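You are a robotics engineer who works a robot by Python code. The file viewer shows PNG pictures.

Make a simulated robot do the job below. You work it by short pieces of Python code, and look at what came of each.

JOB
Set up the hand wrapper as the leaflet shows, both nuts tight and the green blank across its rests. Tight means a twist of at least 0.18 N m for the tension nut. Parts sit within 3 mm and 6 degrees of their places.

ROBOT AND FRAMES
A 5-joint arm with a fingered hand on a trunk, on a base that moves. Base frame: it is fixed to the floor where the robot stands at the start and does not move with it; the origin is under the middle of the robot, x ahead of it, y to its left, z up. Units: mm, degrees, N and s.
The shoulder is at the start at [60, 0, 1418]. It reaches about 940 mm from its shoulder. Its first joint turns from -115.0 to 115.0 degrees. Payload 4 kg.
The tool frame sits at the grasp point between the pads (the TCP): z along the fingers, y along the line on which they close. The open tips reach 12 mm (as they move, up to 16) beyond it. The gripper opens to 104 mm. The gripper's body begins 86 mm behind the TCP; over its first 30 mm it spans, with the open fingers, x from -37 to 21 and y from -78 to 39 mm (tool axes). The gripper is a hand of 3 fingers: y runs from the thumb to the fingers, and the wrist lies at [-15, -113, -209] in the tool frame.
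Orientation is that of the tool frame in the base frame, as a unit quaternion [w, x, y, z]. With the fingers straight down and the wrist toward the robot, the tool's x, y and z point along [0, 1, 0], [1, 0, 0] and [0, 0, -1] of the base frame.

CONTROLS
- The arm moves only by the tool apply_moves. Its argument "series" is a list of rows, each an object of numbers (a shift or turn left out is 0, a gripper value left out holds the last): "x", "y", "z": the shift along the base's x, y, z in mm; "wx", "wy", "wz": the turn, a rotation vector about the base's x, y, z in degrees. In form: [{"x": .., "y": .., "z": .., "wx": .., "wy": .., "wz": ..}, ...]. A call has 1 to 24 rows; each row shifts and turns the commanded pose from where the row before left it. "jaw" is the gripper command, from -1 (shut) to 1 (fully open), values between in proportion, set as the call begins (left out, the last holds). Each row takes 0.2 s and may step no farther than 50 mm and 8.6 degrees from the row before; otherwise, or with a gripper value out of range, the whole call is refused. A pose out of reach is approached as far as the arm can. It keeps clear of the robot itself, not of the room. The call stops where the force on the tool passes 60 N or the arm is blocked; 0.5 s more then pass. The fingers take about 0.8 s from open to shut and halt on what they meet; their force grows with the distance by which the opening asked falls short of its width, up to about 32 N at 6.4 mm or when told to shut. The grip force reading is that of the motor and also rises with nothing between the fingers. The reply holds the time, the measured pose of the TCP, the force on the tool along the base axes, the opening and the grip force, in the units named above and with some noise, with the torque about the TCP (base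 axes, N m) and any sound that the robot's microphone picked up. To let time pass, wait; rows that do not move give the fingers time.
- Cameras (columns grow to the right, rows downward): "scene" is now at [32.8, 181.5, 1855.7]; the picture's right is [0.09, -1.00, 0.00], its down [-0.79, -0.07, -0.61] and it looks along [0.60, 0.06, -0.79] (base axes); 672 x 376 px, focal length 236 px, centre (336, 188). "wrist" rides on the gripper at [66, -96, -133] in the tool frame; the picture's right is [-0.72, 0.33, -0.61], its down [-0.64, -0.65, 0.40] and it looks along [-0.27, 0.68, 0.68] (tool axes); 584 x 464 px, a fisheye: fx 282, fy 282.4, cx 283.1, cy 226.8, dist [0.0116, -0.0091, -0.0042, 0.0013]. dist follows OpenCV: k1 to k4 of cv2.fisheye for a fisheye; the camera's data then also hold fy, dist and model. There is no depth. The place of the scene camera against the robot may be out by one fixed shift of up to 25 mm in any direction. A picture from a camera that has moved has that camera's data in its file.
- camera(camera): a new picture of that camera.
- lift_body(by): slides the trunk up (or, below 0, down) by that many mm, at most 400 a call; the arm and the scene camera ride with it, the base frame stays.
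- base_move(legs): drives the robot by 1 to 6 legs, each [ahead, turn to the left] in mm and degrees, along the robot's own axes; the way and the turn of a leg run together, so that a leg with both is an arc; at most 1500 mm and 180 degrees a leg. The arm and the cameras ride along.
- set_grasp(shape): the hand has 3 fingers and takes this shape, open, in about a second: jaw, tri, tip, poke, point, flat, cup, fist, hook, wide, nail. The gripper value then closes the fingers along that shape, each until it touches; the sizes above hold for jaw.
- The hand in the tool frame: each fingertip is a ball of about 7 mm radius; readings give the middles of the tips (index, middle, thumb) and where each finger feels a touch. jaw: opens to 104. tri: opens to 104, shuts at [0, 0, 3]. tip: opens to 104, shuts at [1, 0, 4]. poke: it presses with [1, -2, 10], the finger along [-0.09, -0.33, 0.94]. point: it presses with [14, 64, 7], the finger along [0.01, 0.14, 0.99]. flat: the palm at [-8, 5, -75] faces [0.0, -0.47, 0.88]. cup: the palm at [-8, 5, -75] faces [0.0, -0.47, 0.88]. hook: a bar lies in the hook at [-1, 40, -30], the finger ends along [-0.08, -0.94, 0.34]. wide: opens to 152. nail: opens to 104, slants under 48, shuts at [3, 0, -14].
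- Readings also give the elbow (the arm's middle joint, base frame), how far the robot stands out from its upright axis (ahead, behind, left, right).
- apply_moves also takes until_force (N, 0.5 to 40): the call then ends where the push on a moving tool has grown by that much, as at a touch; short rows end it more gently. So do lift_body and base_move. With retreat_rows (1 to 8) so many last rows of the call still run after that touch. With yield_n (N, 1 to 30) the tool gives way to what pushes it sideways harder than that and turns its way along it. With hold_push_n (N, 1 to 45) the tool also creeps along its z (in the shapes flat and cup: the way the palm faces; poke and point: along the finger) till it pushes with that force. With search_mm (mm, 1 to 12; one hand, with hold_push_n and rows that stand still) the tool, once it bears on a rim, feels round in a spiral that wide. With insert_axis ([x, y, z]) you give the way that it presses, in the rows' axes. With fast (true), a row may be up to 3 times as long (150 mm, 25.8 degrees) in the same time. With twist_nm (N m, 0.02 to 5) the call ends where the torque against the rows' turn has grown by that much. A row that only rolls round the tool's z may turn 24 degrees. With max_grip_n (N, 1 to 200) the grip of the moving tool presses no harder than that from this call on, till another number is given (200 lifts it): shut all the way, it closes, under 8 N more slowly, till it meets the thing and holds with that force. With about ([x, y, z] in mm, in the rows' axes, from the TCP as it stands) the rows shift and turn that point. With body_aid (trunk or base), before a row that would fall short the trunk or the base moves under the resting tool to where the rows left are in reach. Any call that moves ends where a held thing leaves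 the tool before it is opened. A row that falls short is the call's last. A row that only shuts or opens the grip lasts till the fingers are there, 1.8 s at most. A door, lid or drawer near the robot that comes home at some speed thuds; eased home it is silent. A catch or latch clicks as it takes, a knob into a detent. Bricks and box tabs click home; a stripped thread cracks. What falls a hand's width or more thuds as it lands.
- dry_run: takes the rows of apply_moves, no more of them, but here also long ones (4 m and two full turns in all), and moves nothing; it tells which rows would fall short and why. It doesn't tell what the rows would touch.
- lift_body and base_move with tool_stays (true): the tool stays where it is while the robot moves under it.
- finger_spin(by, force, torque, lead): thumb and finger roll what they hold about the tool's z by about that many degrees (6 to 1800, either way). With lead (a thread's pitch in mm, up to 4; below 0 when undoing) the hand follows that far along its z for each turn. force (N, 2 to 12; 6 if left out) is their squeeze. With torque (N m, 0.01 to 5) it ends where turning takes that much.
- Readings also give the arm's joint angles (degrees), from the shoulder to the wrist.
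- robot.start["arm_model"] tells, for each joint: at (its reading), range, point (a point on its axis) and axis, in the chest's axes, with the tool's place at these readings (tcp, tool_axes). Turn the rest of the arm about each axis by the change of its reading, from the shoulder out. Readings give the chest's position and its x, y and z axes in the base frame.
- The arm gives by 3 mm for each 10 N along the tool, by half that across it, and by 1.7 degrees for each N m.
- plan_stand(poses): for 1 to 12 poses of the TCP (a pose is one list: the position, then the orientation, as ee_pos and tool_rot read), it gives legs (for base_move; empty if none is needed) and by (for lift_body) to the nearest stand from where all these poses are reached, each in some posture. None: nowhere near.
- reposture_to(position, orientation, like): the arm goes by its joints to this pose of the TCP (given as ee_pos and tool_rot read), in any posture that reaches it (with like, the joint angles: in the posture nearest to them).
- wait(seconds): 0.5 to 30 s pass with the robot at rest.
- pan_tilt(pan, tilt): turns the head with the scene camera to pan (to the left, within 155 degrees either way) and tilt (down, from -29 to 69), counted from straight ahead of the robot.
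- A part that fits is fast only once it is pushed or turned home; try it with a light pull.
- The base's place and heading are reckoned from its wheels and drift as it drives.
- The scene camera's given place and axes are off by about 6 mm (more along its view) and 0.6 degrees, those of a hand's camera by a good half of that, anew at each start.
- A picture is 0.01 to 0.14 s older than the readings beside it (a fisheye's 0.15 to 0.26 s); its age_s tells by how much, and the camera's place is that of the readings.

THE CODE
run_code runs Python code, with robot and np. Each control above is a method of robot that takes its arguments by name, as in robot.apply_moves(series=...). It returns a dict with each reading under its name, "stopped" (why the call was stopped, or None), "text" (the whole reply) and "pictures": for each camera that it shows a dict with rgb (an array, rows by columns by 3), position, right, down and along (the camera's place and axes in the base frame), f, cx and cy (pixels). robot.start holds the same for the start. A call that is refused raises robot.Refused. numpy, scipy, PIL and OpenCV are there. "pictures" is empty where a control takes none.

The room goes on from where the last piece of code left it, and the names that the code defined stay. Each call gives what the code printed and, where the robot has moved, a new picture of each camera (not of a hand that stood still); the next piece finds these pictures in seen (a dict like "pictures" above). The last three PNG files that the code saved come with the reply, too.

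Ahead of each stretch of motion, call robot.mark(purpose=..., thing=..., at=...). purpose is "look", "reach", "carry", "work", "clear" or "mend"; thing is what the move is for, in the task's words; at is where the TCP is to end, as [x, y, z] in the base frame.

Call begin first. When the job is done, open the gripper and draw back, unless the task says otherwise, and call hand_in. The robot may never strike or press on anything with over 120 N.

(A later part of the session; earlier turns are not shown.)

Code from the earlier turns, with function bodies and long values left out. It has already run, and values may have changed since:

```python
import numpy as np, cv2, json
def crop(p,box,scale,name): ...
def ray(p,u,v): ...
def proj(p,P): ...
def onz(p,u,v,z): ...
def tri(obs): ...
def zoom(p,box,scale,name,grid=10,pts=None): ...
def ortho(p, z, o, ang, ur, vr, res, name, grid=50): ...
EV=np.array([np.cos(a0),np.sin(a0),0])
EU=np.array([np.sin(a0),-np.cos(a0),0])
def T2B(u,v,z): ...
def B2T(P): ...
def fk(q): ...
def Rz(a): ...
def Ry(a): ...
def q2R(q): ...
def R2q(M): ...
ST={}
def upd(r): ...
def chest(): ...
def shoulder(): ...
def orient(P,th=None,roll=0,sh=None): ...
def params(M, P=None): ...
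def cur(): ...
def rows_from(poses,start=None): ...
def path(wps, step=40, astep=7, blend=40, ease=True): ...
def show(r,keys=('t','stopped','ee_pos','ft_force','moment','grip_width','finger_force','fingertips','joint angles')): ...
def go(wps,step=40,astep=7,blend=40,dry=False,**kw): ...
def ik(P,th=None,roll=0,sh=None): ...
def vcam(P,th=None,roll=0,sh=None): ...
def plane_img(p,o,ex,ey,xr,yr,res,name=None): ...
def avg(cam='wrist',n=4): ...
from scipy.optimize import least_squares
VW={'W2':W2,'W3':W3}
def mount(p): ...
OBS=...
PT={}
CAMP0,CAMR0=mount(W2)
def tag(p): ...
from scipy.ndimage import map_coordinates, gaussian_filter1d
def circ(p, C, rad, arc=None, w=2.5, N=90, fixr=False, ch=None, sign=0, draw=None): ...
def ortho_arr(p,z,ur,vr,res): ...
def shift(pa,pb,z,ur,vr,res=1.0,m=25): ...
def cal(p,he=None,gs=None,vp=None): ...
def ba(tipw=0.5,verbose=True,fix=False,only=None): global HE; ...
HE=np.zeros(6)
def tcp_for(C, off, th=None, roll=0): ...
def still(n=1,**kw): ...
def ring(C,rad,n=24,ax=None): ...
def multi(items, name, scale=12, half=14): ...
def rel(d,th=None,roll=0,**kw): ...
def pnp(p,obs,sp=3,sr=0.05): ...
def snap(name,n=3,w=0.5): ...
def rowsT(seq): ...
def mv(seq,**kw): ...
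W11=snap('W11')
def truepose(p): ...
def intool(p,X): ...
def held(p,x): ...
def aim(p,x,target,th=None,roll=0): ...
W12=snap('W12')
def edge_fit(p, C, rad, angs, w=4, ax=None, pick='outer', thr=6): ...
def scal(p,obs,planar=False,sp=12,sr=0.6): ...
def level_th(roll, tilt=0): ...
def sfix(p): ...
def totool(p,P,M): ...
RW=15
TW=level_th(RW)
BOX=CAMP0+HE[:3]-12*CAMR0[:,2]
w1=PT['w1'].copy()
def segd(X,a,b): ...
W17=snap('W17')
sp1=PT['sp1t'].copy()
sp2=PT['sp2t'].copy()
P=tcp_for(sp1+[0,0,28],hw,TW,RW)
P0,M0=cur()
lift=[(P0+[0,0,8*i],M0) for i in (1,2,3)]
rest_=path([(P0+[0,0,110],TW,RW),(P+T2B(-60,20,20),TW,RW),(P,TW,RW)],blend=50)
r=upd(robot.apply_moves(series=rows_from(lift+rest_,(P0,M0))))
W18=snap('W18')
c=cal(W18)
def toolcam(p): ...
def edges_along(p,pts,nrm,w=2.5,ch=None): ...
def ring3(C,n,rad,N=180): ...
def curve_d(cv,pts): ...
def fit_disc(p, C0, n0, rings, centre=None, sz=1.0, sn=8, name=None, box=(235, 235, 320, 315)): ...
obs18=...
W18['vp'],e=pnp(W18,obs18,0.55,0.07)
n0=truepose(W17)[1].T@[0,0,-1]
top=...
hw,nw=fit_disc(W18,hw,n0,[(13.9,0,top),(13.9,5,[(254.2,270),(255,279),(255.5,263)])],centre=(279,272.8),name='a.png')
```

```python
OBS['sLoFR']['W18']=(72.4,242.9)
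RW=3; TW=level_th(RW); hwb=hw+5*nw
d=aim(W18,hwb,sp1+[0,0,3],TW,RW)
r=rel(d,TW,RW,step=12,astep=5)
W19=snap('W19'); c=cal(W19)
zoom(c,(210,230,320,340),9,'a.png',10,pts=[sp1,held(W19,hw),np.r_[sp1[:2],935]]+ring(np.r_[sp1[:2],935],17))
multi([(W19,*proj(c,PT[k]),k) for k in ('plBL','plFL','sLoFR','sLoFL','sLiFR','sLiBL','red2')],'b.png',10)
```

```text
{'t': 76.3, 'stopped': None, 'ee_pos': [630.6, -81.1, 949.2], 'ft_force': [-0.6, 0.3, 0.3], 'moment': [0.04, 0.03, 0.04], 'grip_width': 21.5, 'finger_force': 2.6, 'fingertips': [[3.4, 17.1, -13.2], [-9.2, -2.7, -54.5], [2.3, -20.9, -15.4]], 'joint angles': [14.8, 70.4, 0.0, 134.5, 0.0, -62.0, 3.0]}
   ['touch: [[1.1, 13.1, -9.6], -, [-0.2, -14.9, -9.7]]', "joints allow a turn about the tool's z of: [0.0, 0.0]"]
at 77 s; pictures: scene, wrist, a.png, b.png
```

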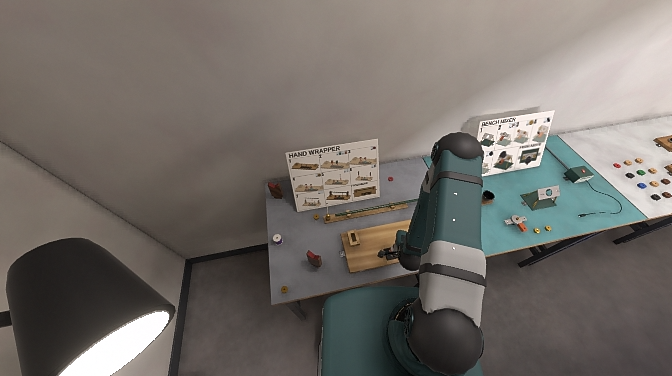

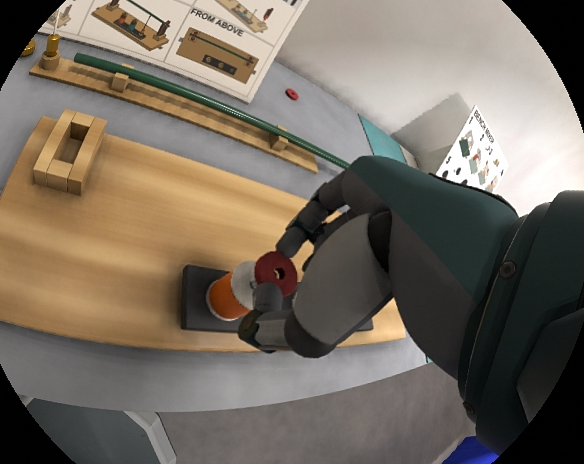

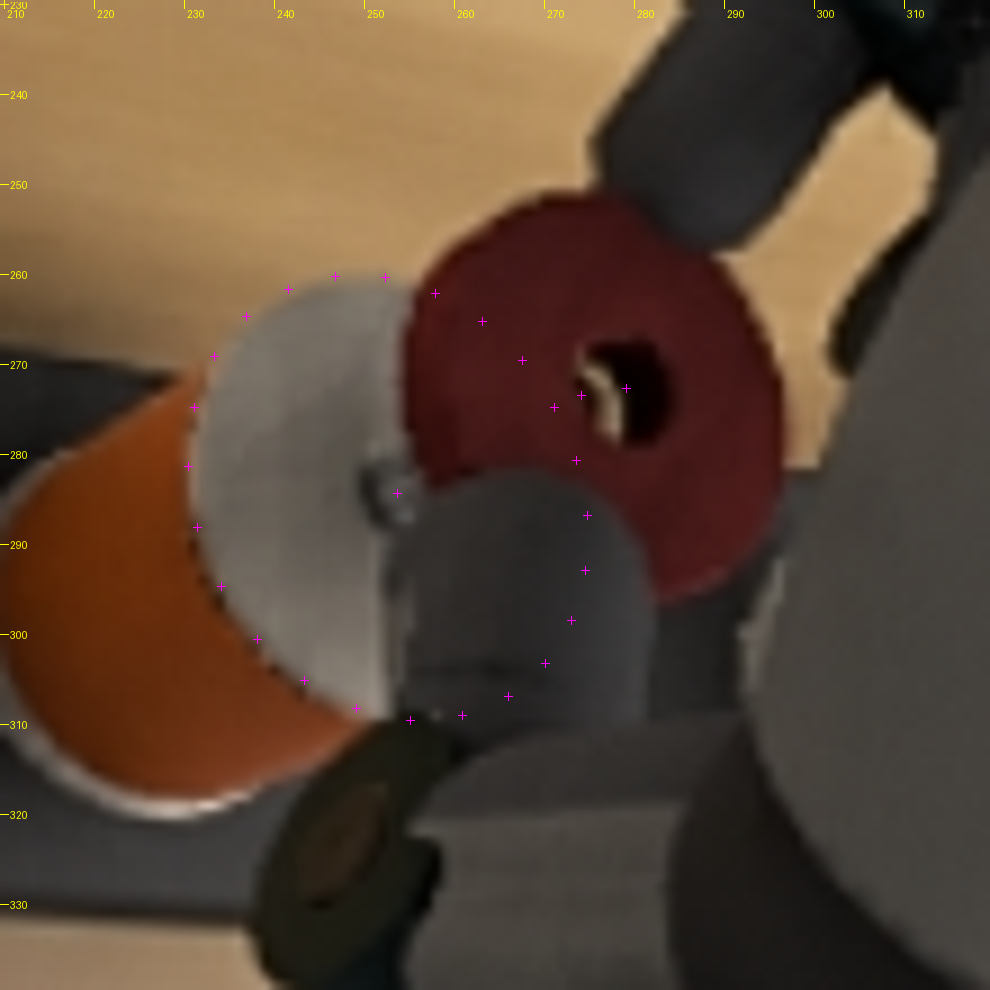

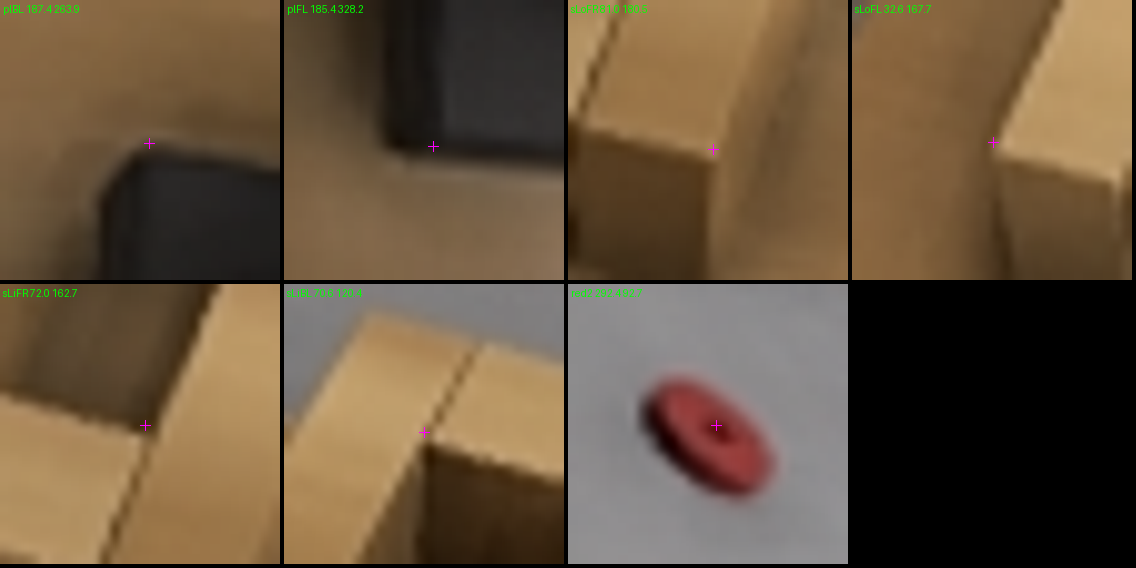

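```python
HANDMASK=np.array([(215,385),(205,355),(225,315),(215,275),(250,240),(275,195),(350,150),(584,150),(584,464),(460,464),(395,300),(330,365),(275,380)],np.int32)
def visible(p,X,m=12,mask=None):
    u,v=proj(p,X); mask=HANDMASK if mask is None else mask
    return m<u<584-m and m<v<464-m and np.hypot(u-283,v-227)<295-m and cv2.pointPolygonTest(mask,(float(u),float(v)),True)<-m*0.6
def patch(p,X,half,res):
    t=np.arange(-half,half+res/2,res); U,V=np.meshgrid(t,-t); P=X+U[...,None]*EU+V[...,None]*EV; uv=proj(p,P).astype(np.float32)
    return cv2.remap(np.asarray(p['rgb']).astype(np.float32),uv[...,0],uv[...,1],cv2.INTER_CUBIC)
def match(name,k,m=4,half=7,res=0.35,mask=None):
    c=cal(VW[name]); X=PT[k]
    if not visible(c,X,mask=mask): return None
    d=(X-c['position']); d/=np.linalg.norm(d); cand=[]
    for v in OBS.get(k,{}):
        if v==name or v=='W0': continue
        cr=cal(VW[v]); e=X-cr['position']; dist=np.linalg.norm(e)
        if visible(cr,X,8): cand.append((np.degrees(np.arccos(np.clip(d@e/dist,-1,1))),v))
    out=[]
    for ang,v in sorted(cand)[:3]:
        if ang>25: break
        cr=cal(VW[v]); Xr=onz(cr,*OBS[k][v],X[2])
        A_=patch(cr,Xr,half,res); B_=patch(c,X,half+m,res); cc=cv2.matchTemplate(B_,A_,cv2.TM_CCOEFF_NORMED); j,i=np.unravel_index(cc.argmax(),cc.shape)
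        if cc.max()<0.9 or not(0<i<cc.shape[1]-1 and 0<j<cc.shape[0]-1): continue
        f=lambda a,b,d_:0.5*(a-d_)/(a-2*b+d_); o=(cc.shape[0]-1)/2
        out.append(proj(c,X+(i+f(*cc[j,i-1:i+2])-o)*res*EU-(j+f(*cc[j-1:j+2,i])-o)*res*EV))
    return tuple(np.mean(out,0)) if out else None
FIXED=['plBL','plFL','sLoFR','sLoFL','sLoBL','sLoBR','sLiFR','sLiFL','sLiBL','sLiBR','boardBL','rackFL','rackFR','purple','leafBL','red2','nut1']
def reg(name,keys=None,add=True,m=4,sp=0.55,sr=0.07):
    obs={}
    for k in (keys or FIXED):
        uv=match(name,k,m)
        if uv is not None: obs[k]=uv
    if not obs: print('no features'); return
    VW[name]['vp'],e=pnp(VW[name],obs,sp,sr); e=e.reshape(-1,2)
    print('reg',name,B2T(VW[name]['vp'][:3]).round(2),VW[name]['vp'][3:].round(2),{k:x.round(1).tolist() for k,x in zip(obs,e)})
    if add:
        for (k,uv),x in zip(obs.items(),e):
            if np.abs(x).max()<1.2: OBS[k][name]=uv
reg('W19')
q=toolcam(W19); hw2=onz(q,278.9,273.2,hw[2]); print(hw,hw2); hw=hw2; hwb=hw+5*nw
print(B2T(held(W19,hwb)).round(2),B2T(sp1).round(2))
```

```text
reg W19 [-0.2   0.07  0.72] [ 0.03 -0.02  0.04] {'plBL': [-0.0, 0.1], 'plFL': [0.3, -0.1], 'sLoFR': [-0.1, 0.1], 'sLoFL': [-0.0, -0.1], 'sLoBL': [-0.1, -0.4], 'sLoBR': [-0.2, 0.3], 'sLiFR': [-0.0, -0.2], 'sLiFL': [0.6, 0.0], 'sLiBL': [-0.1, -0.2], 'sLiBR': [-0.0, 0.2], 'boardBL': [-0.5, -0.1], 'red2': [0.2, -0.0]}
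[  0.70190467  -2.20760212 -12.74892124] [  0.64547216  -2.60166126 -12.74892124]
[421.83 473.43 958.67] [421.57 474.26 958.94]
at 77 s; pictures: none, as the robot has not moved
```

```python
r=mv([(-0.25,0.8,-0.3),(0,0,-1),(0,0,-2),(0,0,-2)]+[(0,0,-4)]*4+[(0,0,-2)]*3,until_force=3)
W20=snap('W20'); reg('W20'); c=cal(W20)
print(B2T(held(W20,hwb)).round(2),ST['ft_force'])
zoom(c,(210,230,320,340),9,'a.png',10,pts=[sp1,held(W20,hw),np.r_[sp1[:2],940]])
```

```text
{'t': 79.3, 'stopped': "stopped in row 10: the force on the tool changed by as much as was asked; the commanded pose now lies on the row's line, as far along as the tool got", 'ee_pos': [632.4, -80.0, 929.0], 'ft_force': [1.5, 0.2, 1.1], 'moment': [0.01, -0.01, 0.0], 'grip_width': 21.6, 'finger_force': 3.0, 'fingertips': [[3.4, 17.1, -13.2], [-9.2, -2.7, -54.5], [2.3, -20.9, -15.4]], 'joint angles': [14.6, 74.4, 0.0, 131.3, 0.0, -62.8, 3.2]}
   ['touch: [[0.3, 13.6, -9.9], -, [-0.7, -14.8, -9.6]]', "joints allow a turn about the tool's z of: [0.0, 0.0]", "stopped in row 10: the force on the tool changed by as much as was asked; the commanded pose now lies on the row's line, as far along as the tool got"]
reg W20 [-0.32 -0.66 -0.04] [-0.01  0.02  0.07] {'plBL': [0.0, 0.1], 'plFL': [0.3, -0.3], 'sLoFR': [-0.2, 0.3], 'sLoFL': [-0.1, -0.1], 'sLoBL': [-0.1, -0.4], 'sLoBR': [0.1, 0.5], 'sLiFR': [-0.0, 0.0], 'sLiFL': [0.6, 0.1], 'sLiBL': [-0.2, -0.2], 'sLiBR': [-0.2, 0.2], 'boardBL': [-0.4, -0.0], 'red2': [0.2, -0.1]}
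[421.06 474.03 936.87] [0.4, 0.9, 1.4]
at 80 s; pictures: scene, wrist, a.png
```

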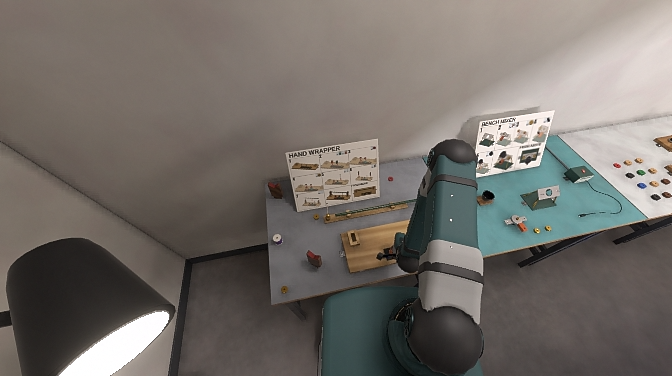

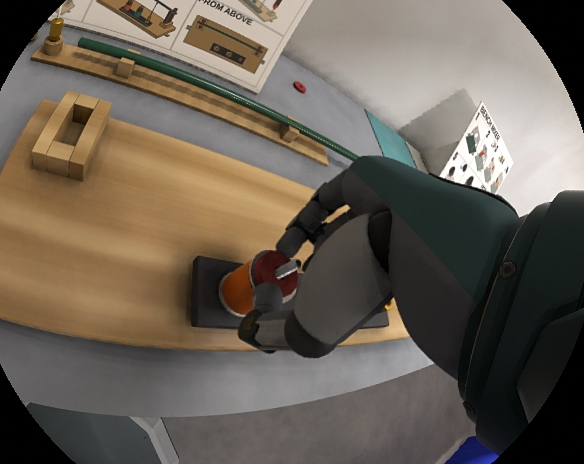

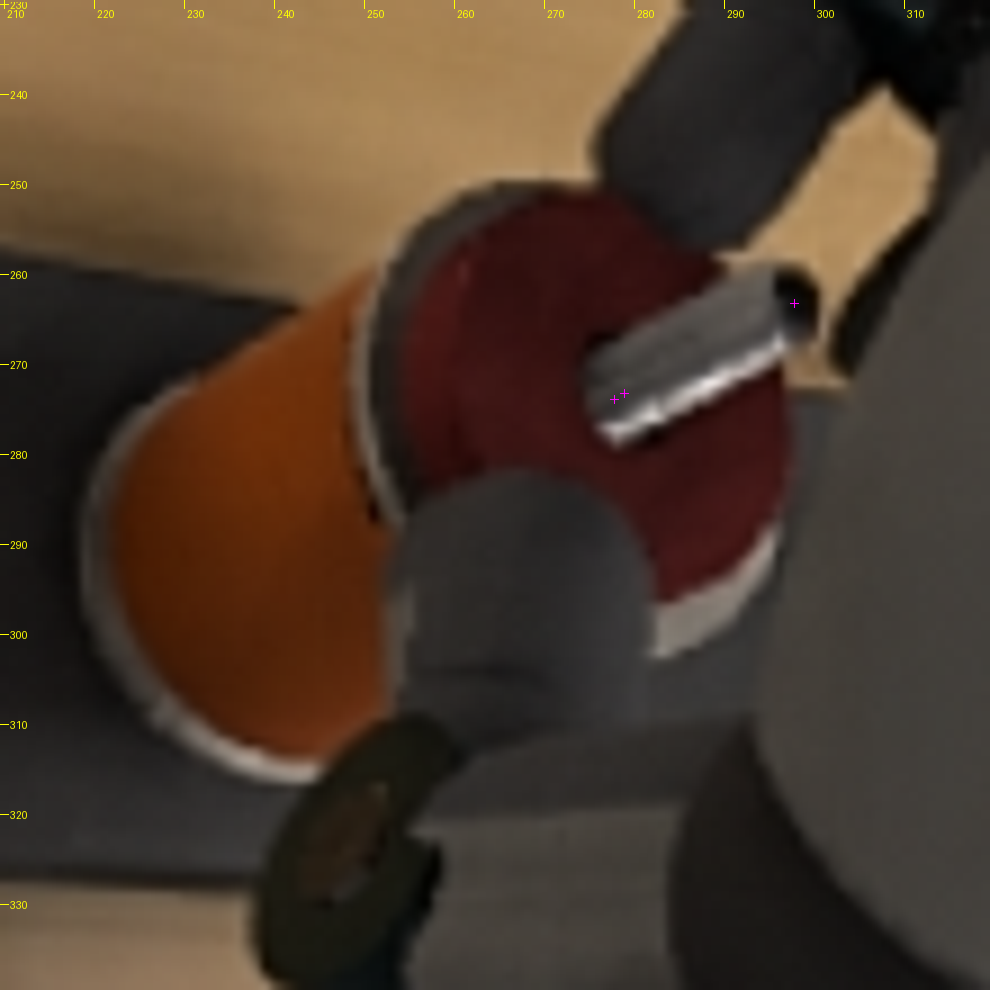

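```python
robot.mark(purpose='clear',thing='red washer',at=(cur()[0]+[0,0,50]).tolist())
r=still(1,jaw=-0.25)
w2=PT['red2'].copy(); P0=cur()[0]
P=tcp_for([w2[0],w2[1],905+115],[1.3,-0.8,-14.5]); print(ik(P),ik(P-[0,0,115+37],sh=shoulder()-[0,0,115]))
robot.mark(purpose='reach',thing='second red washer',at=[w2[0],w2[1],852])
r=go([(P0+[0,0,65],None,0),(P,None,0)],blend=30)
r=upd(robot.lift_body(by=-115)); show(r)
W21=snap('W21'); reg('W21',['rackFR','red2'],add=False); c=cal(W21)
zoom(c,(190,220,330,360),7,'a.png',10,pts=[w2]+[held(W21,t) for t in W21['tips']])
print(circ(c,w2,14,arc=(30,200)),B2T(w2))
```

```text
{'t': 80.8, 'stopped': None, 'ee_pos': [632.3, -80.0, 928.7], 'ft_force': [0.4, 0.1, 0.2], 'moment': [0.0, -0.05, 0.0], 'grip_width': 40.6, 'finger_force': 0.1, 'fingertips': [[1.8, 26.7, -13.9], [-8.9, -3.8, -49.2], [0.5, -28.2, -15.1]], 'joint angles': [14.6, 74.5, 0.0, 131.2, 0.0, -62.9, 3.2]}
   ['mean force: [0.15, -0.06, 0.53]', "joints allow a turn about the tool's z of: [0.0, 0.0]"]
[11.5 83.9 46.7 12.4  0. ] [11.5 90.7 39.1 13.2  0. ]
{'t': 83.8, 'stopped': None, 'ee_pos': [1034.6, 29.0, 1004.1], 'ft_force': [-0.4, -0.4, -0.1], 'moment': [0.0, 0.03, 0.02], 'grip_width': 40.9, 'finger_force': 0.0, 'fingertips': [[1.8, 26.7, -13.9], [-8.8, -3.3, -47.3], [0.5, -28.2, -15.1]], 'joint angles': [9.9, 84.2, 0.0, 46.2, 0.0, 13.0, -0.1]}
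   ["joints allow a turn about the tool's z of: [0.0, 0.0]"]
{'t': 85.7, 'stopped': None, 'ee_pos': [1035.0, 29.7, 890.4], 'ft_force': [0.1, -0.9, -0.3], 'moment': [0.02, -0.03, 0.02], 'grip_width': 40.9, 'finger_force': 0.0, 'fingertips': [[1.8, 26.7, -13.9], [-8.8, -3.3, -47.3], [0.5, -28.2, -15.1]], 'joint angles': [9.9, 84.5, 0.0, 45.9, 0.0, 12.5, -0.1]}
no features
(array([1033.94048503,   26.58258966,  866.82499282]), np.float64(15.686505763890212), (70, 0.14)) [561.22939727 869.47994609 866.82499282]
at 86 s; pictures: scene, wrist, a.png
```

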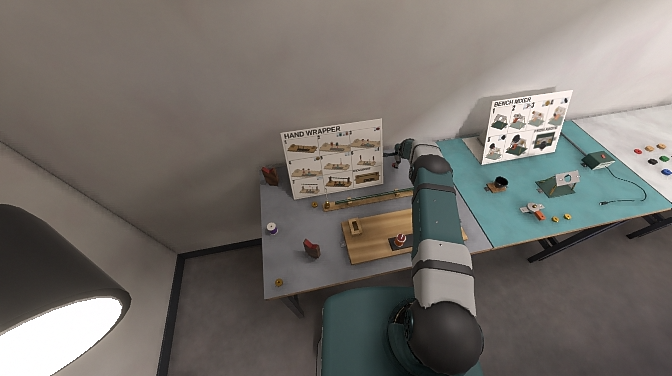

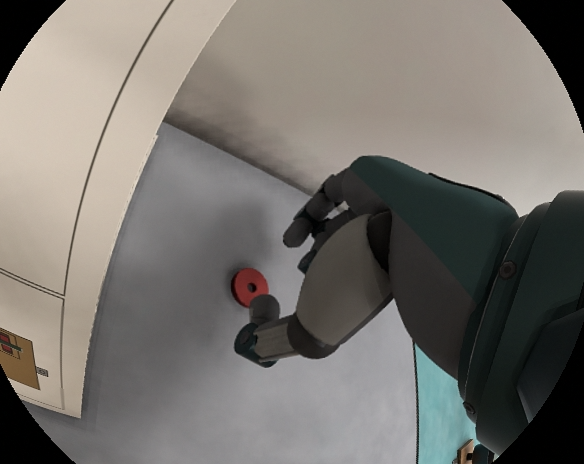

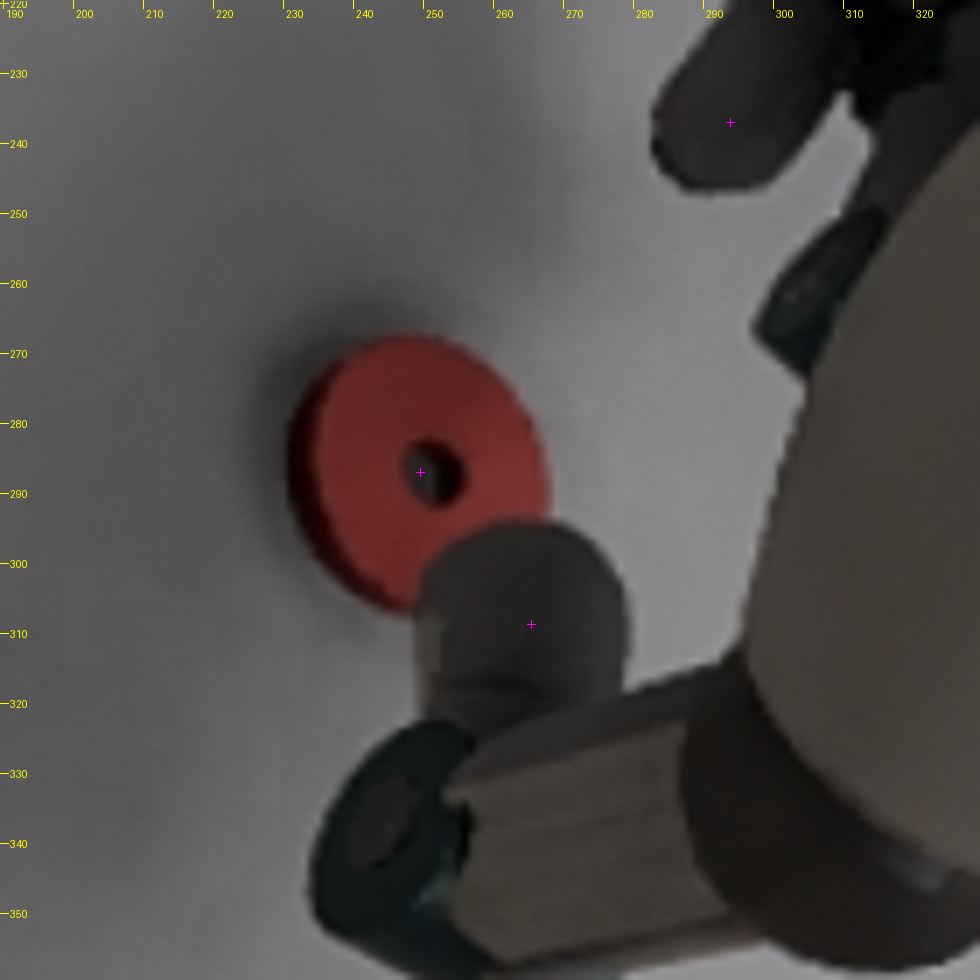

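```python
J,e=tri([(cal(W21),64.5,296),(cal(W11),175.5,160),(cal(W12),194,131)]); K_,e2=tri([(cal(W21),81,417),(cal(W11),136.5,294),(cal(W12),143.5,283)])
print(B2T(J).round(1),e,B2T(K_).round(1),e2)
t=B2T(J)-B2T(K_); nl=np.array([0,-t[2],t[1]]); nl/=np.linalg.norm(nl)
w2=onz(c,251.4,287.1,866.5)
Pf=tcp_for([w2[0],w2[1],866.5],[1.8,-1.2,-14.5]); Mf=orient(Pf)[0]
print('lean',np.degrees(np.arctan2(t[1],t[2])),'gap lens',(B2T(Pf+Mf@(CAMP0+HE[:3]))-B2T(K_))@nl,'box',(B2T(Pf+Mf@BOX)-B2T(K_))@nl)
```

```text
[458.5 819.2 947.6] [[-1.0, -1.2], [0.5, 1.3], [0.0, -0.7]] [467.2 771.7 865.6] [[-1.0, -0.7], [0.4, 1.0], [0.5, -0.6]]
lean 30.027307162482785 gap lens 31.324356330169465 box 40.34147033086453
at 86 s; pictures: none, as the robot has not moved
```

```python
d=aim(W21,[1.8,-1.0,-14.5],[w2[0],w2[1],869.5]); print(B2T(d))
r=rel(d,step=12,until_force=4)
r=still(6,hold_push_n=3)
```

```text
[  4.08694035  -0.30445177 -35.25878684]
{'t': 88.1, 'stopped': None, 'ee_pos': [1037.0, 24.9, 854.6], 'ft_force': [0.4, 0.2, -0.6], 'moment': [-0.07, 0.0, 0.0], 'grip_width': 40.9, 'finger_force': 0.1, 'fingertips': [[1.8, 26.7, -13.9], [-8.8, -3.3, -47.3], [0.5, -28.2, -15.1]], 'joint angles': [10.3, 91.6, 0.0, 37.6, 0.0, 13.9, -0.4]}
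   ["joints allow a turn about the tool's z of: [0.0, 0.0]"]
{'t': 89.5, 'stopped': None, 'ee_pos': [1037.7, 25.4, 853.2], 'ft_force': [0.6, -1.0, 3.3], 'moment': [0.01, -0.08, 0.0], 'grip_width': 40.0, 'finger_force': 0.1, 'fingertips': [[0.9, 26.0, -14.3], [-8.8, -3.3, -47.3], [0.5, -28.2, -15.1]], 'joint angles': [10.2, 92.2, 0.0, 36.7, 0.0, 13.9, -0.3]}
   ['mean force: [0.15, -0.11, 2.03]', 'touch: [[4.4, 23.2, -6.0], -, -]', "joints allow a turn about the tool's z of: [0.0, 0.0]"]
at 90 s; pictures: scene, wrist
```

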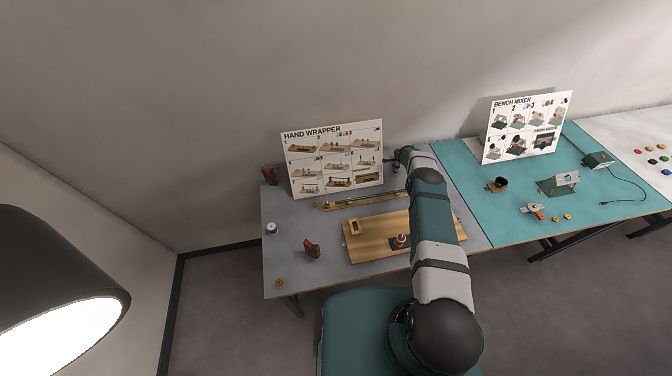

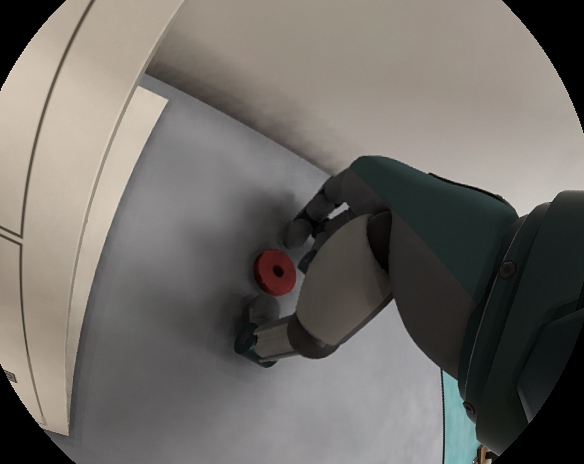

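```python
r=still(3,jaw=-1,max_grip_n=5,hold_push_n=3)
ok=18<r['grip_width']<30 and r['finger_force']>2
print(ok)
if ok:
    robot.mark(purpose='carry',thing='second red washer',at=tcp_for(sp2+[0,0,-18],hw).tolist())
    r=mv([(0,0,8)]*3)
    r=upd(robot.lift_body(by=115)); show(r)
    P=tcp_for(sp2+[0,0,16],hwb); print(ik(P))
    r=go([(P+T2B(10,50,18),None,0),(P,None,0)],blend=40)
    W22=snap('W22'); reg('W22'); c=cal(W22)
    zoom(c,(210,230,320,340),9,'a.png',10,pts=[sp2,held(W22,hw),np.r_[sp2[:2],935]]+ring(np.r_[sp2[:2],935],17))
    zoom(c,(60,220,200,360),7,'b.png',10,pts=[sp1,np.r_[sp1[:2],940]])
```

```text
{'t': 91.0, 'stopped': None, 'ee_pos': [1037.2, 25.6, 852.8], 'ft_force': [-0.8, 0.2, 4.2], 'moment': [0.03, -0.02, 0.03], 'grip_width': 23.1, 'finger_force': 4.7, 'fingertips': [[2.5, 18.4, -14.0], [-8.6, -2.0, -52.3], [1.5, -20.0, -15.3]], 'joint angles': [10.2, 92.2, 0.0, 36.8, 0.0, 14.0, -0.3]}
   ['mean force: [0.08, -0.27, 2.9]', 'touch: [[1.5, 13.2, -10.0], -, [3.1, -14.2, -11.0]]', "joints allow a turn about the tool's z of: [0.0, 0.0]"]
True
{'t': 92.1, 'stopped': None, 'ee_pos': [1036.1, 26.3, 875.6], 'ft_force': [0.9, 0.1, -0.2], 'moment': [-0.01, -0.05, 0.01], 'grip_width': 22.6, 'finger_force': 4.6, 'fingertips': [[3.1, 17.6, -14.1], [-9.7, -3.6, -55.9], [1.5, -20.0, -15.3]], 'joint angles': [10.2, 87.4, 0.0, 42.7, 0.0, 12.9, -0.3]}
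   ['touch: [[1.1, 13.2, -10.8], -, [2.9, -14.4, -11.4]]', "joints allow a turn about the tool's z of: [0.0, 0.0]"]
{'t': 94.2, 'stopped': None, 'ee_pos': [1035.9, 26.3, 990.3], 'ft_force': [-0.2, 0.0, -0.5], 'moment': [0.0, 0.01, -0.01], 'grip_width': 22.6, 'finger_force': 4.7, 'fingertips': [[3.1, 17.6, -14.1], [-9.7, -3.6, -55.9], [1.5, -20.0, -15.3]], 'joint angles': [10.2, 87.1, 0.0, 43.1, 0.0, 12.8, -0.3]}
   ['touch: [[0.3, 13.0, -11.2], -, [3.2, -13.4, -11.8]]']
[ -4.5  65.2 130.9 -53.    0. ]
{'t': 97.8, 'stopped': None, 'ee_pos': [678.9, -152.9, 968.1], 'ft_force': [-0.7, -0.5, -0.6], 'moment': [-0.01, 0.02, 0.05], 'grip_width': 21.3, 'finger_force': 5.3, 'fingertips': [[3.1, 17.5, -14.0], [-9.4, -2.2, -57.0], [2.6, -19.5, -13.8]], 'joint angles': [26.3, 65.0, 0.0, 131.0, 0.0, -53.1, -0.2]}
   ['touch: [[0.5, 12.1, -9.1], -, [1.5, -15.3, -7.3]]', "joints allow a turn about the tool's z of: [0.0, 0.0]"]
reg W22 [ 0.44 -0.3   0.23] [-0.03 -0.02  0.02] {'plBL': [0.0, -0.1], 'plFL': [0.1, 0.3], 'rackFR': [-0.0, -0.2]}
at 98 s; pictures: scene, wrist, a.png, b.png
```

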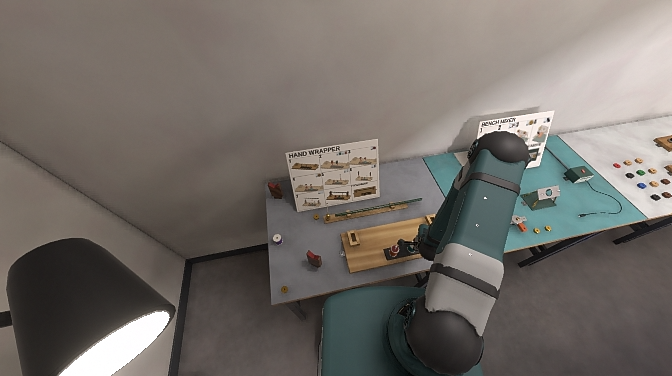

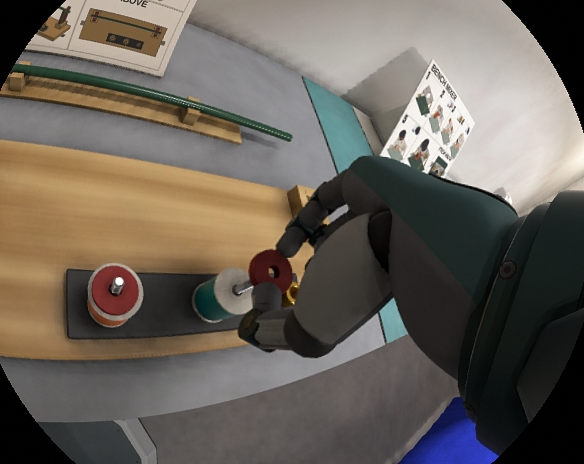

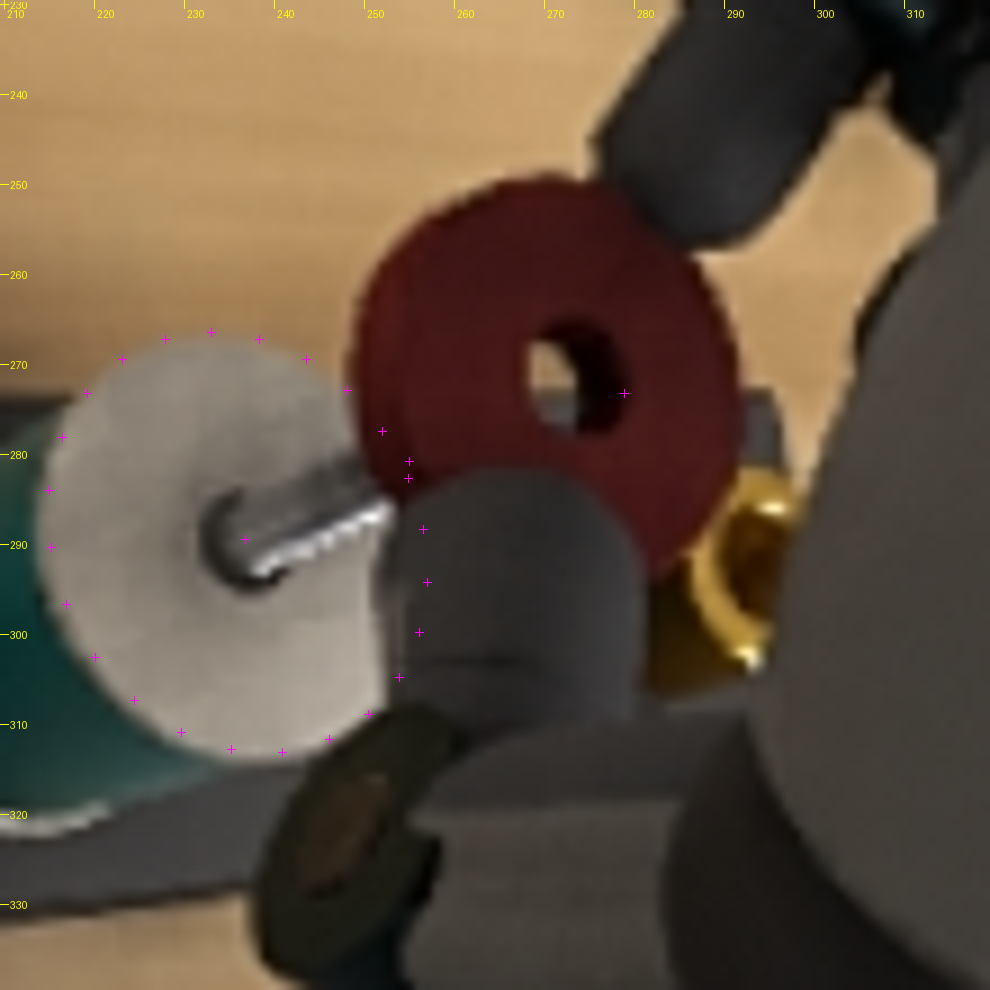

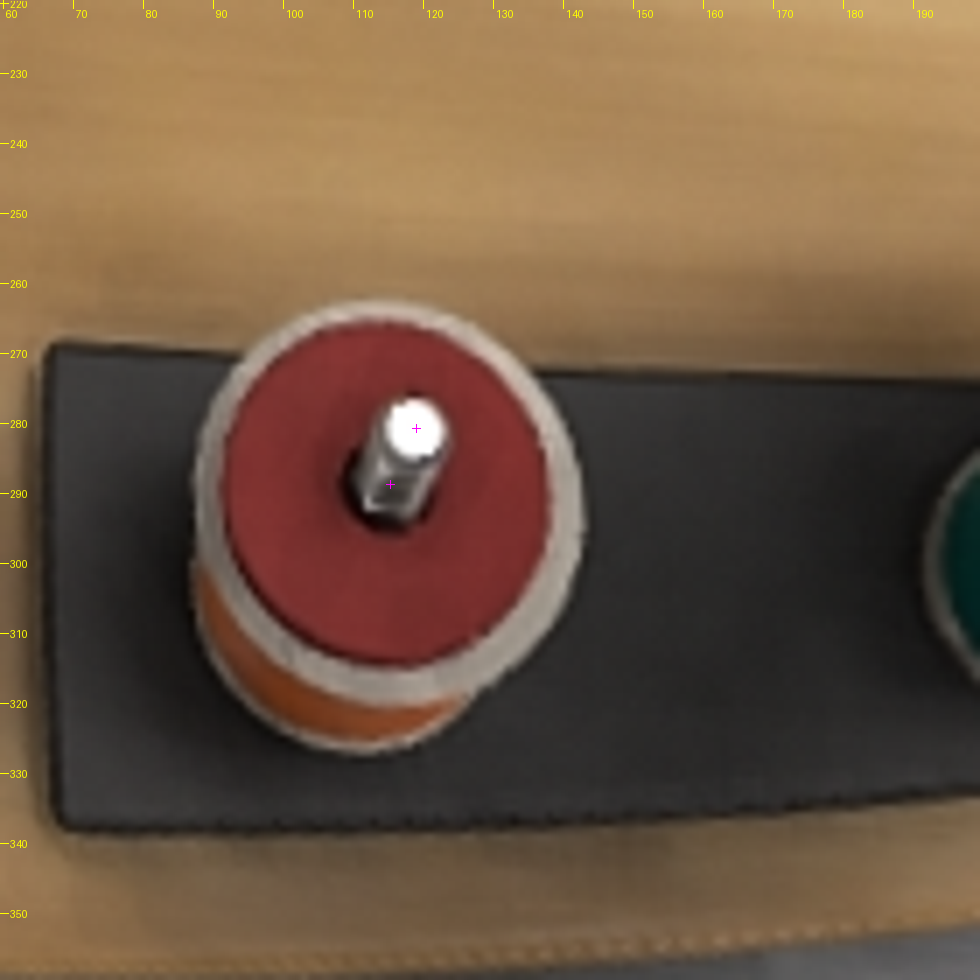

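```python
OBS['sp1t']['W22']=(118.7,280.6)
top=[(270,248.8),(263,250.8),(253.9,268),(254.2,277),(286,258),(290,265),(292,275),(290.3,284),(284,292.5)]
h0=onz(toolcam(W22),273.6,271.2,-12)
hw,nw=fit_disc(W22,h0,np.array([0,0,1.]),[(13.9,0,top),(13.9,5,[(248.3,270),(249.5,262),(250,281)])],centre=(273.6,271.2),name='a.png')
hwb=hw+5*nw
print(B2T(held(W22,hwb)).round(2),B2T(sp2).round(2))
```

```text
disc [  3.83  -3.53 -11.8 ] tilt [2.5 4.6] sd [0.4 0.7 0.8 1.9 1.8] rms 0.87 world axis [ 0.018  0.091 -0.996]
[504.84 473.97 975.06] [505.6  473.71 958.9 ]
at 98 s; pictures: a.png
```

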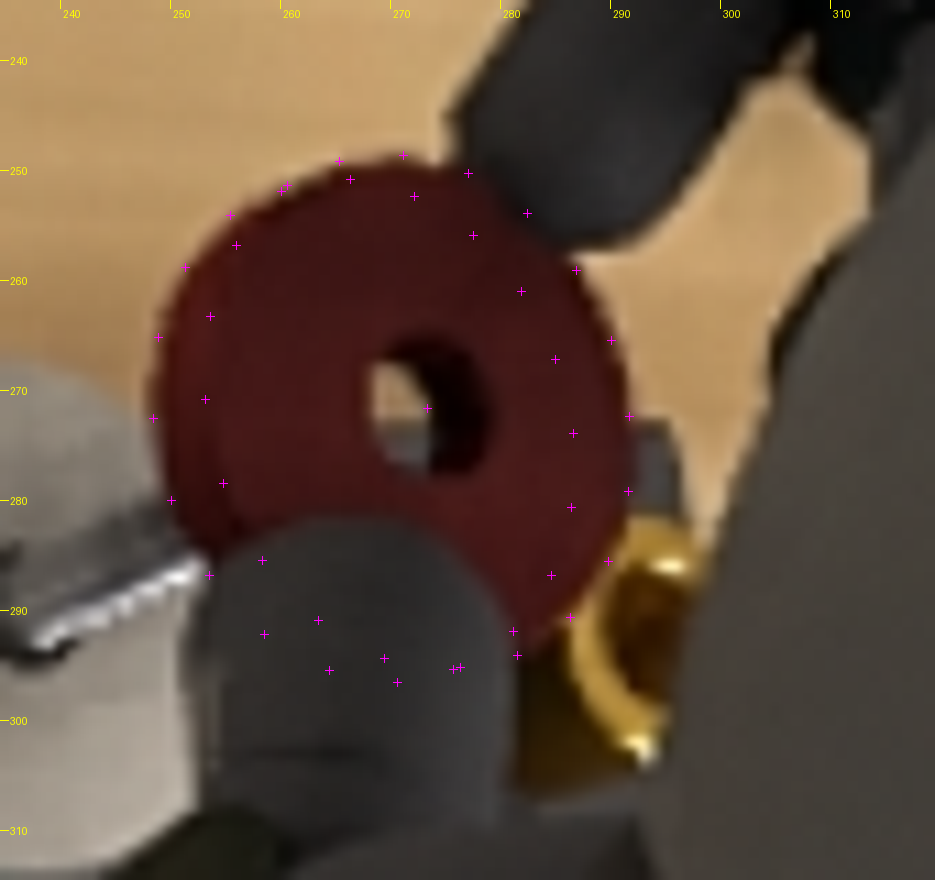

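```python
hw=onz(toolcam(W22),273.6,271.2,-11); hwb=hw+5*np.array([0.03,0.05,1])
d=B2T(sp2-held(W22,hwb)); print(d)
r=mv([(d[0],d[1],-5),(0,0,-5),(0,0,-3)]+[(0,0,-2)]*4+[(0,0,-4)]*4+[(0,0,-2)]*3,until_force=3)
W23=snap('W23'); reg('W23'); c=cal(W23)
print(B2T(held(W23,hwb)).round(2),ST['ft_force'])
zoom(c,(210,230,320,340),9,'a.png',10,pts=[sp2,held(W23,hw),np.r_[sp2[:2],940]])
```

```text
[ -0.06924097  -0.58866893 -15.34654149]
{'t': 99.9, 'stopped': "stopped in row 5: the force on the tool changed by as much as was asked; the commanded pose now lies on the row's line, as far along as the tool got", 'ee_pos': [679.2, -151.1, 952.7], 'ft_force': [-0.2, 0.0, 0.9], 'moment': [0.01, -0.03, 0.0], 'grip_width': 21.3, 'finger_force': 5.1, 'fingertips': [[3.1, 17.5, -14.0], [-9.4, -2.2, -57.0], [2.0, -20.4, -14.7]], 'joint angles': [26.2, 67.8, 0.0, 129.0, 0.0, -53.9, 0.0]}
   ['touch: [[0.8, 11.7, -9.0], -, [1.1, -14.8, -8.3]]', "joints allow a turn about the tool's z of: [0.0, 0.0]", "stopped in row 5: the force on the tool changed by as much as was asked; the commanded pose now lies on the row's line, as far along as the tool got"]
reg W23 [ 0.48 -0.64  0.3 ] [-0.04 -0.01 -0.02] {'plBL': [0.0, -0.1], 'plFL': [0.0, 0.2], 'rackFR': [0.2, -0.1]}
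[504.86 475.35 959.55] [0.0, -0.2, 0.9]
at 100 s; pictures: scene, wrist, a.png
```

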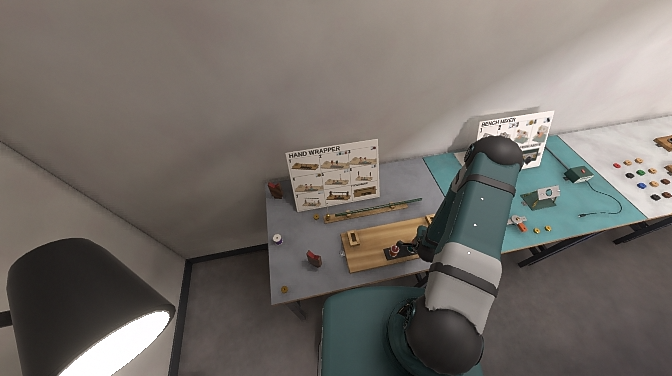

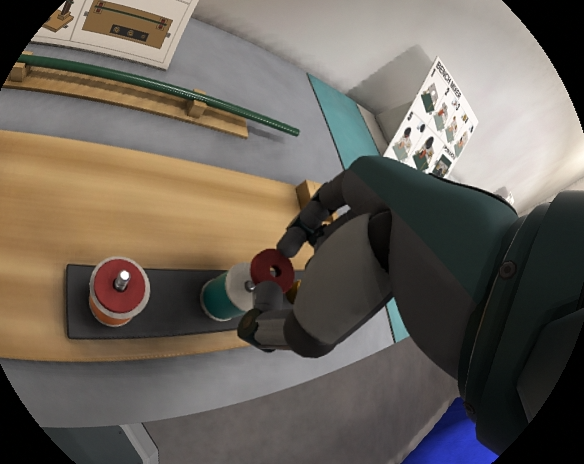

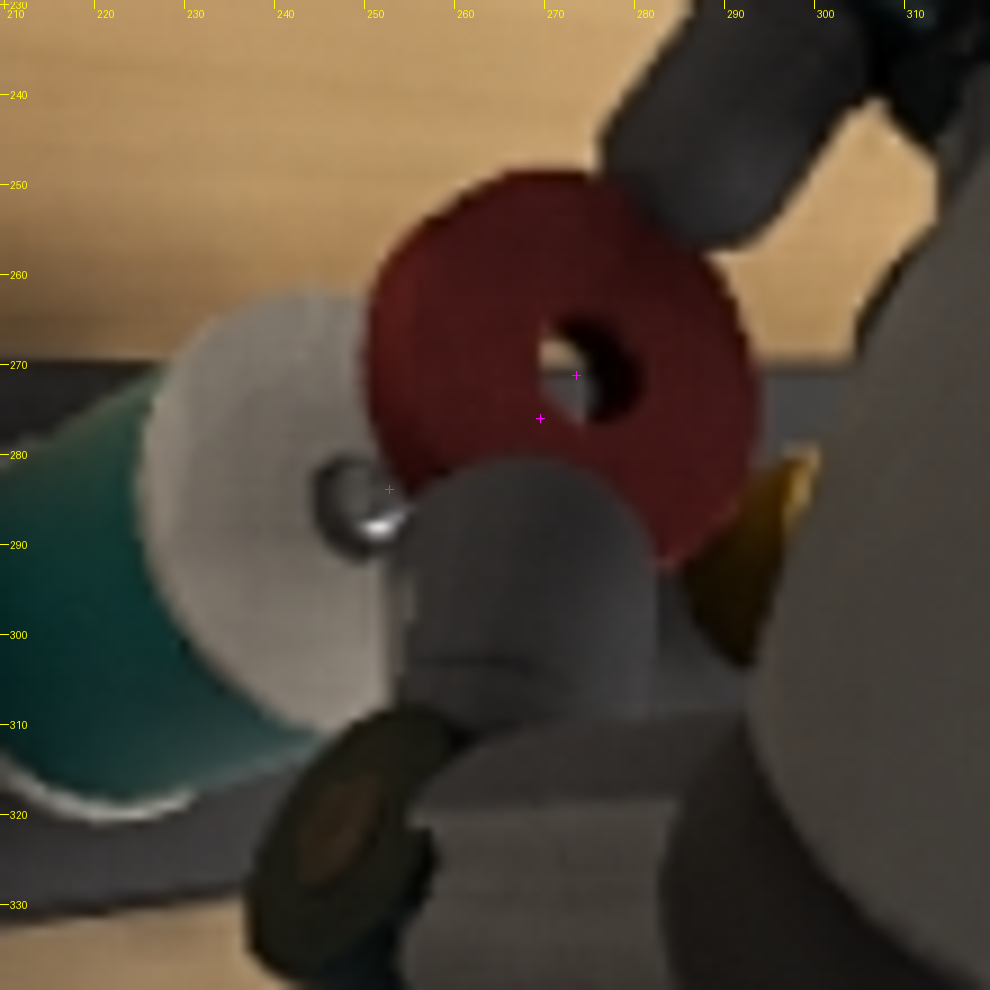

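```python
hh=onz(cal(W23),275.2,270.6,963.9); hw=intool(W23,hh); hwb=hw+5*np.array([0.03,0.03,1]); d=B2T(sp2-held(W23,hwb)); print(hw,d)
r=mv([(d[0],d[1],0.7),(0,0,0),(0,0,-1.5)]+[(0,0,-2)]*3+[(0,0,-4)]*3+[(0,0,-2)]*4,until_force=3)
W24=snap('W24'); reg('W24'); c=cal(W24)
print(B2T(held(W24,hwb)).round(2),ST['ft_force'])
zoom(c,(210,230,320,340),9,'a.png',10,pts=[sp2,held(W24,hw),np.r_[sp2[:2],940]])
```

```text
[  2.39969512  -1.03337136 -10.35139753] [-1.01491435 -2.10086517 -0.0035566 ]
{'t': 102.1, 'stopped': "stopped in row 6: the force on the tool changed by as much as was asked; the commanded pose now lies on the row's line, as far along as the tool got", 'ee_pos': [677.2, -152.2, 951.7], 'ft_force': [0.1, 0.0, 0.1], 'moment': [0.03, 0.02, 0.0], 'grip_width': 22.9, 'finger_force': 4.7, 'fingertips': [[3.1, 17.5, -14.0], [-9.4, -2.2, -57.0], [1.9, -19.7, -14.6]], 'joint angles': [26.1, 68.2, 0.0, 129.0, 0.0, -54.3, 0.0]}
   ['touch: [[0.9, 13.5, -11.0], -, [2.0, -14.9, -9.5]]', "joints allow a turn about the tool's z of: [0.0, 0.0]", "stopped in row 6: the force on the tool changed by as much as was asked; the commanded pose now lies on the row's line, as far along as the tool got"]
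reg W24 [-0.17 -0.06  0.14] [0.01 0.01 0.02] {'plBL': [-0.0, -0.2], 'plFL': [0.0, 0.2], 'rackFR': [-0.1, -0.1]}
[505.32 474.06 956.85] [0.4, 0.7, 0.2]
at 103 s; pictures: scene, wrist, a.png
```

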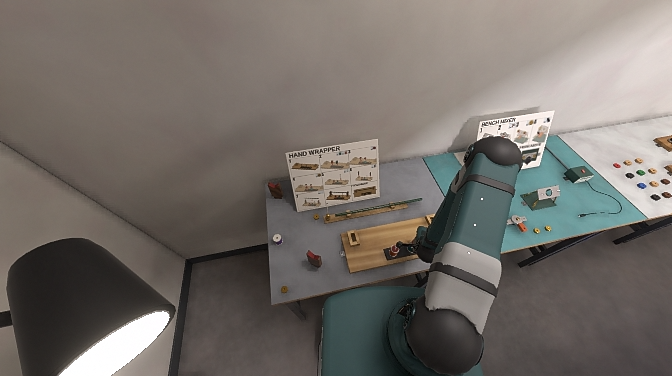

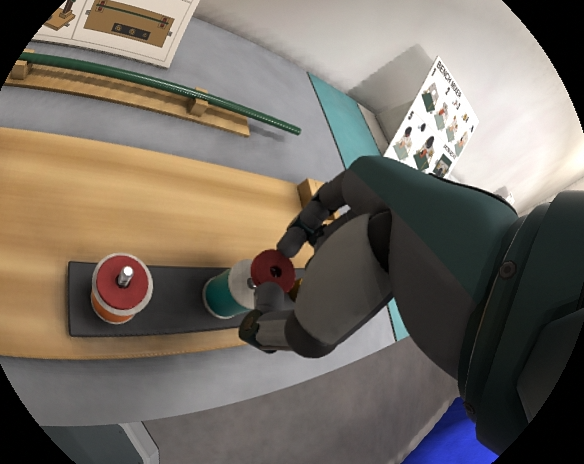

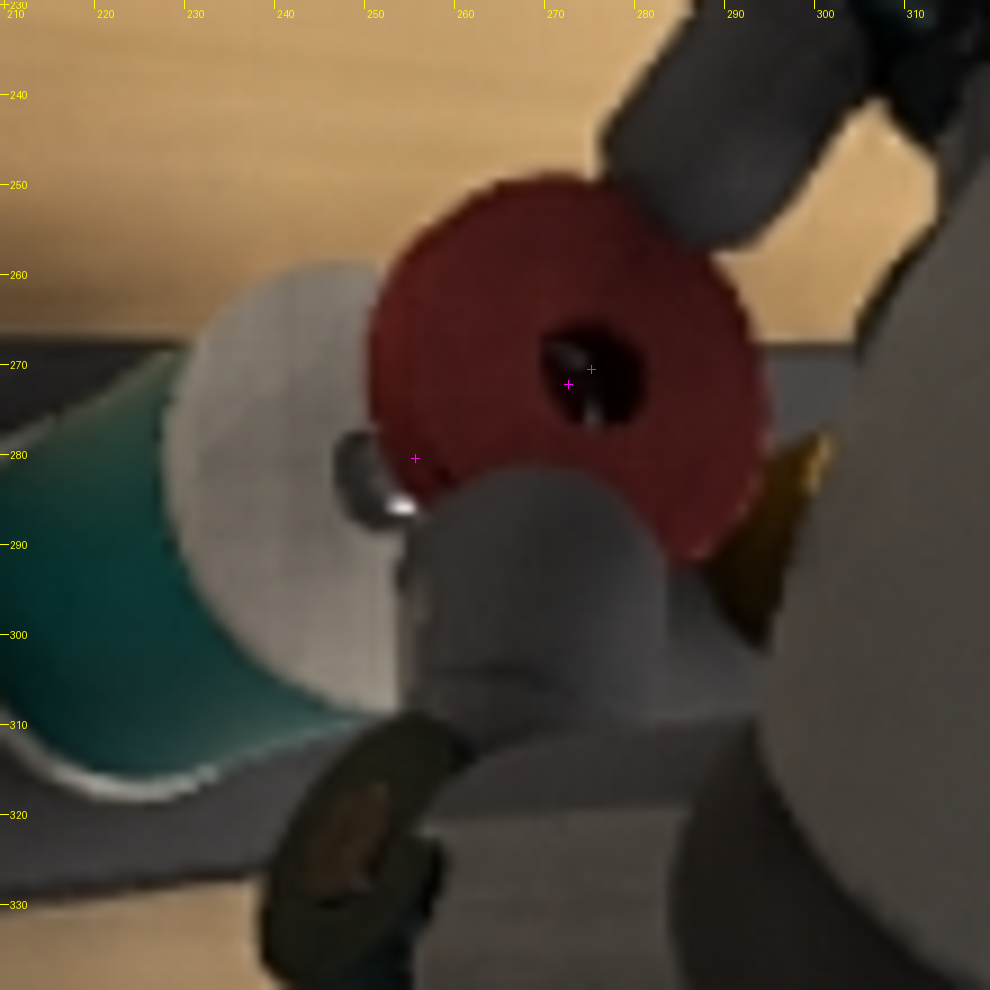

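```python
r=mv([(0,0,-2)]*2+[(0,0,-4)]*3+[(0,0,-2)]*4,until_force=4)
W25=snap('W25'); reg('W25'); c=cal(W25)
print(B2T(held(W25,hwb)).round(2),ST['ft_force'])
zoom(c,(210,230,320,340),9,'a.png',10,pts=[sp2,held(W25,hw),np.r_[sp2[:2],940]])
```

```text
{'t': 104.7, 'stopped': "stopped in row 8: the force on the tool changed by as much as was asked; the commanded pose now lies on the row's line, as far along as the tool got", 'ee_pos': [677.0, -151.4, 934.4], 'ft_force': [1.2, -1.5, 0.1], 'moment': [0.04, -0.01, -0.01], 'grip_width': 22.9, 'finger_force': 4.7, 'fingertips': [[3.0, 17.2, -14.1], [-9.4, -2.2, -57.0], [2.3, -20.0, -16.3]], 'joint angles': [26.1, 71.4, 0.0, 126.5, 0.0, -55.0, 0.0]}
   ['touch: [[0.0, 12.8, -8.7], -, [0.0, -15.2, -9.0]]', "joints allow a turn about the tool's z of: [0.0, 0.0]", "stopped in row 8: the force on the tool changed by as much as was asked; the commanded pose now lies on the row's line, as far along as the tool got"]
reg W25 [ 0.4  -0.51  0.14] [-0.03 -0.01 -0.01] {'plBL': [0.1, -0.0], 'plFL': [-0.0, 0.1], 'rackFR': [0.1, -0.1]}
[505.65 474.66 939.47] [1.8, -1.1, -0.8]
at 105 s; pictures: scene, wrist, a.png
```

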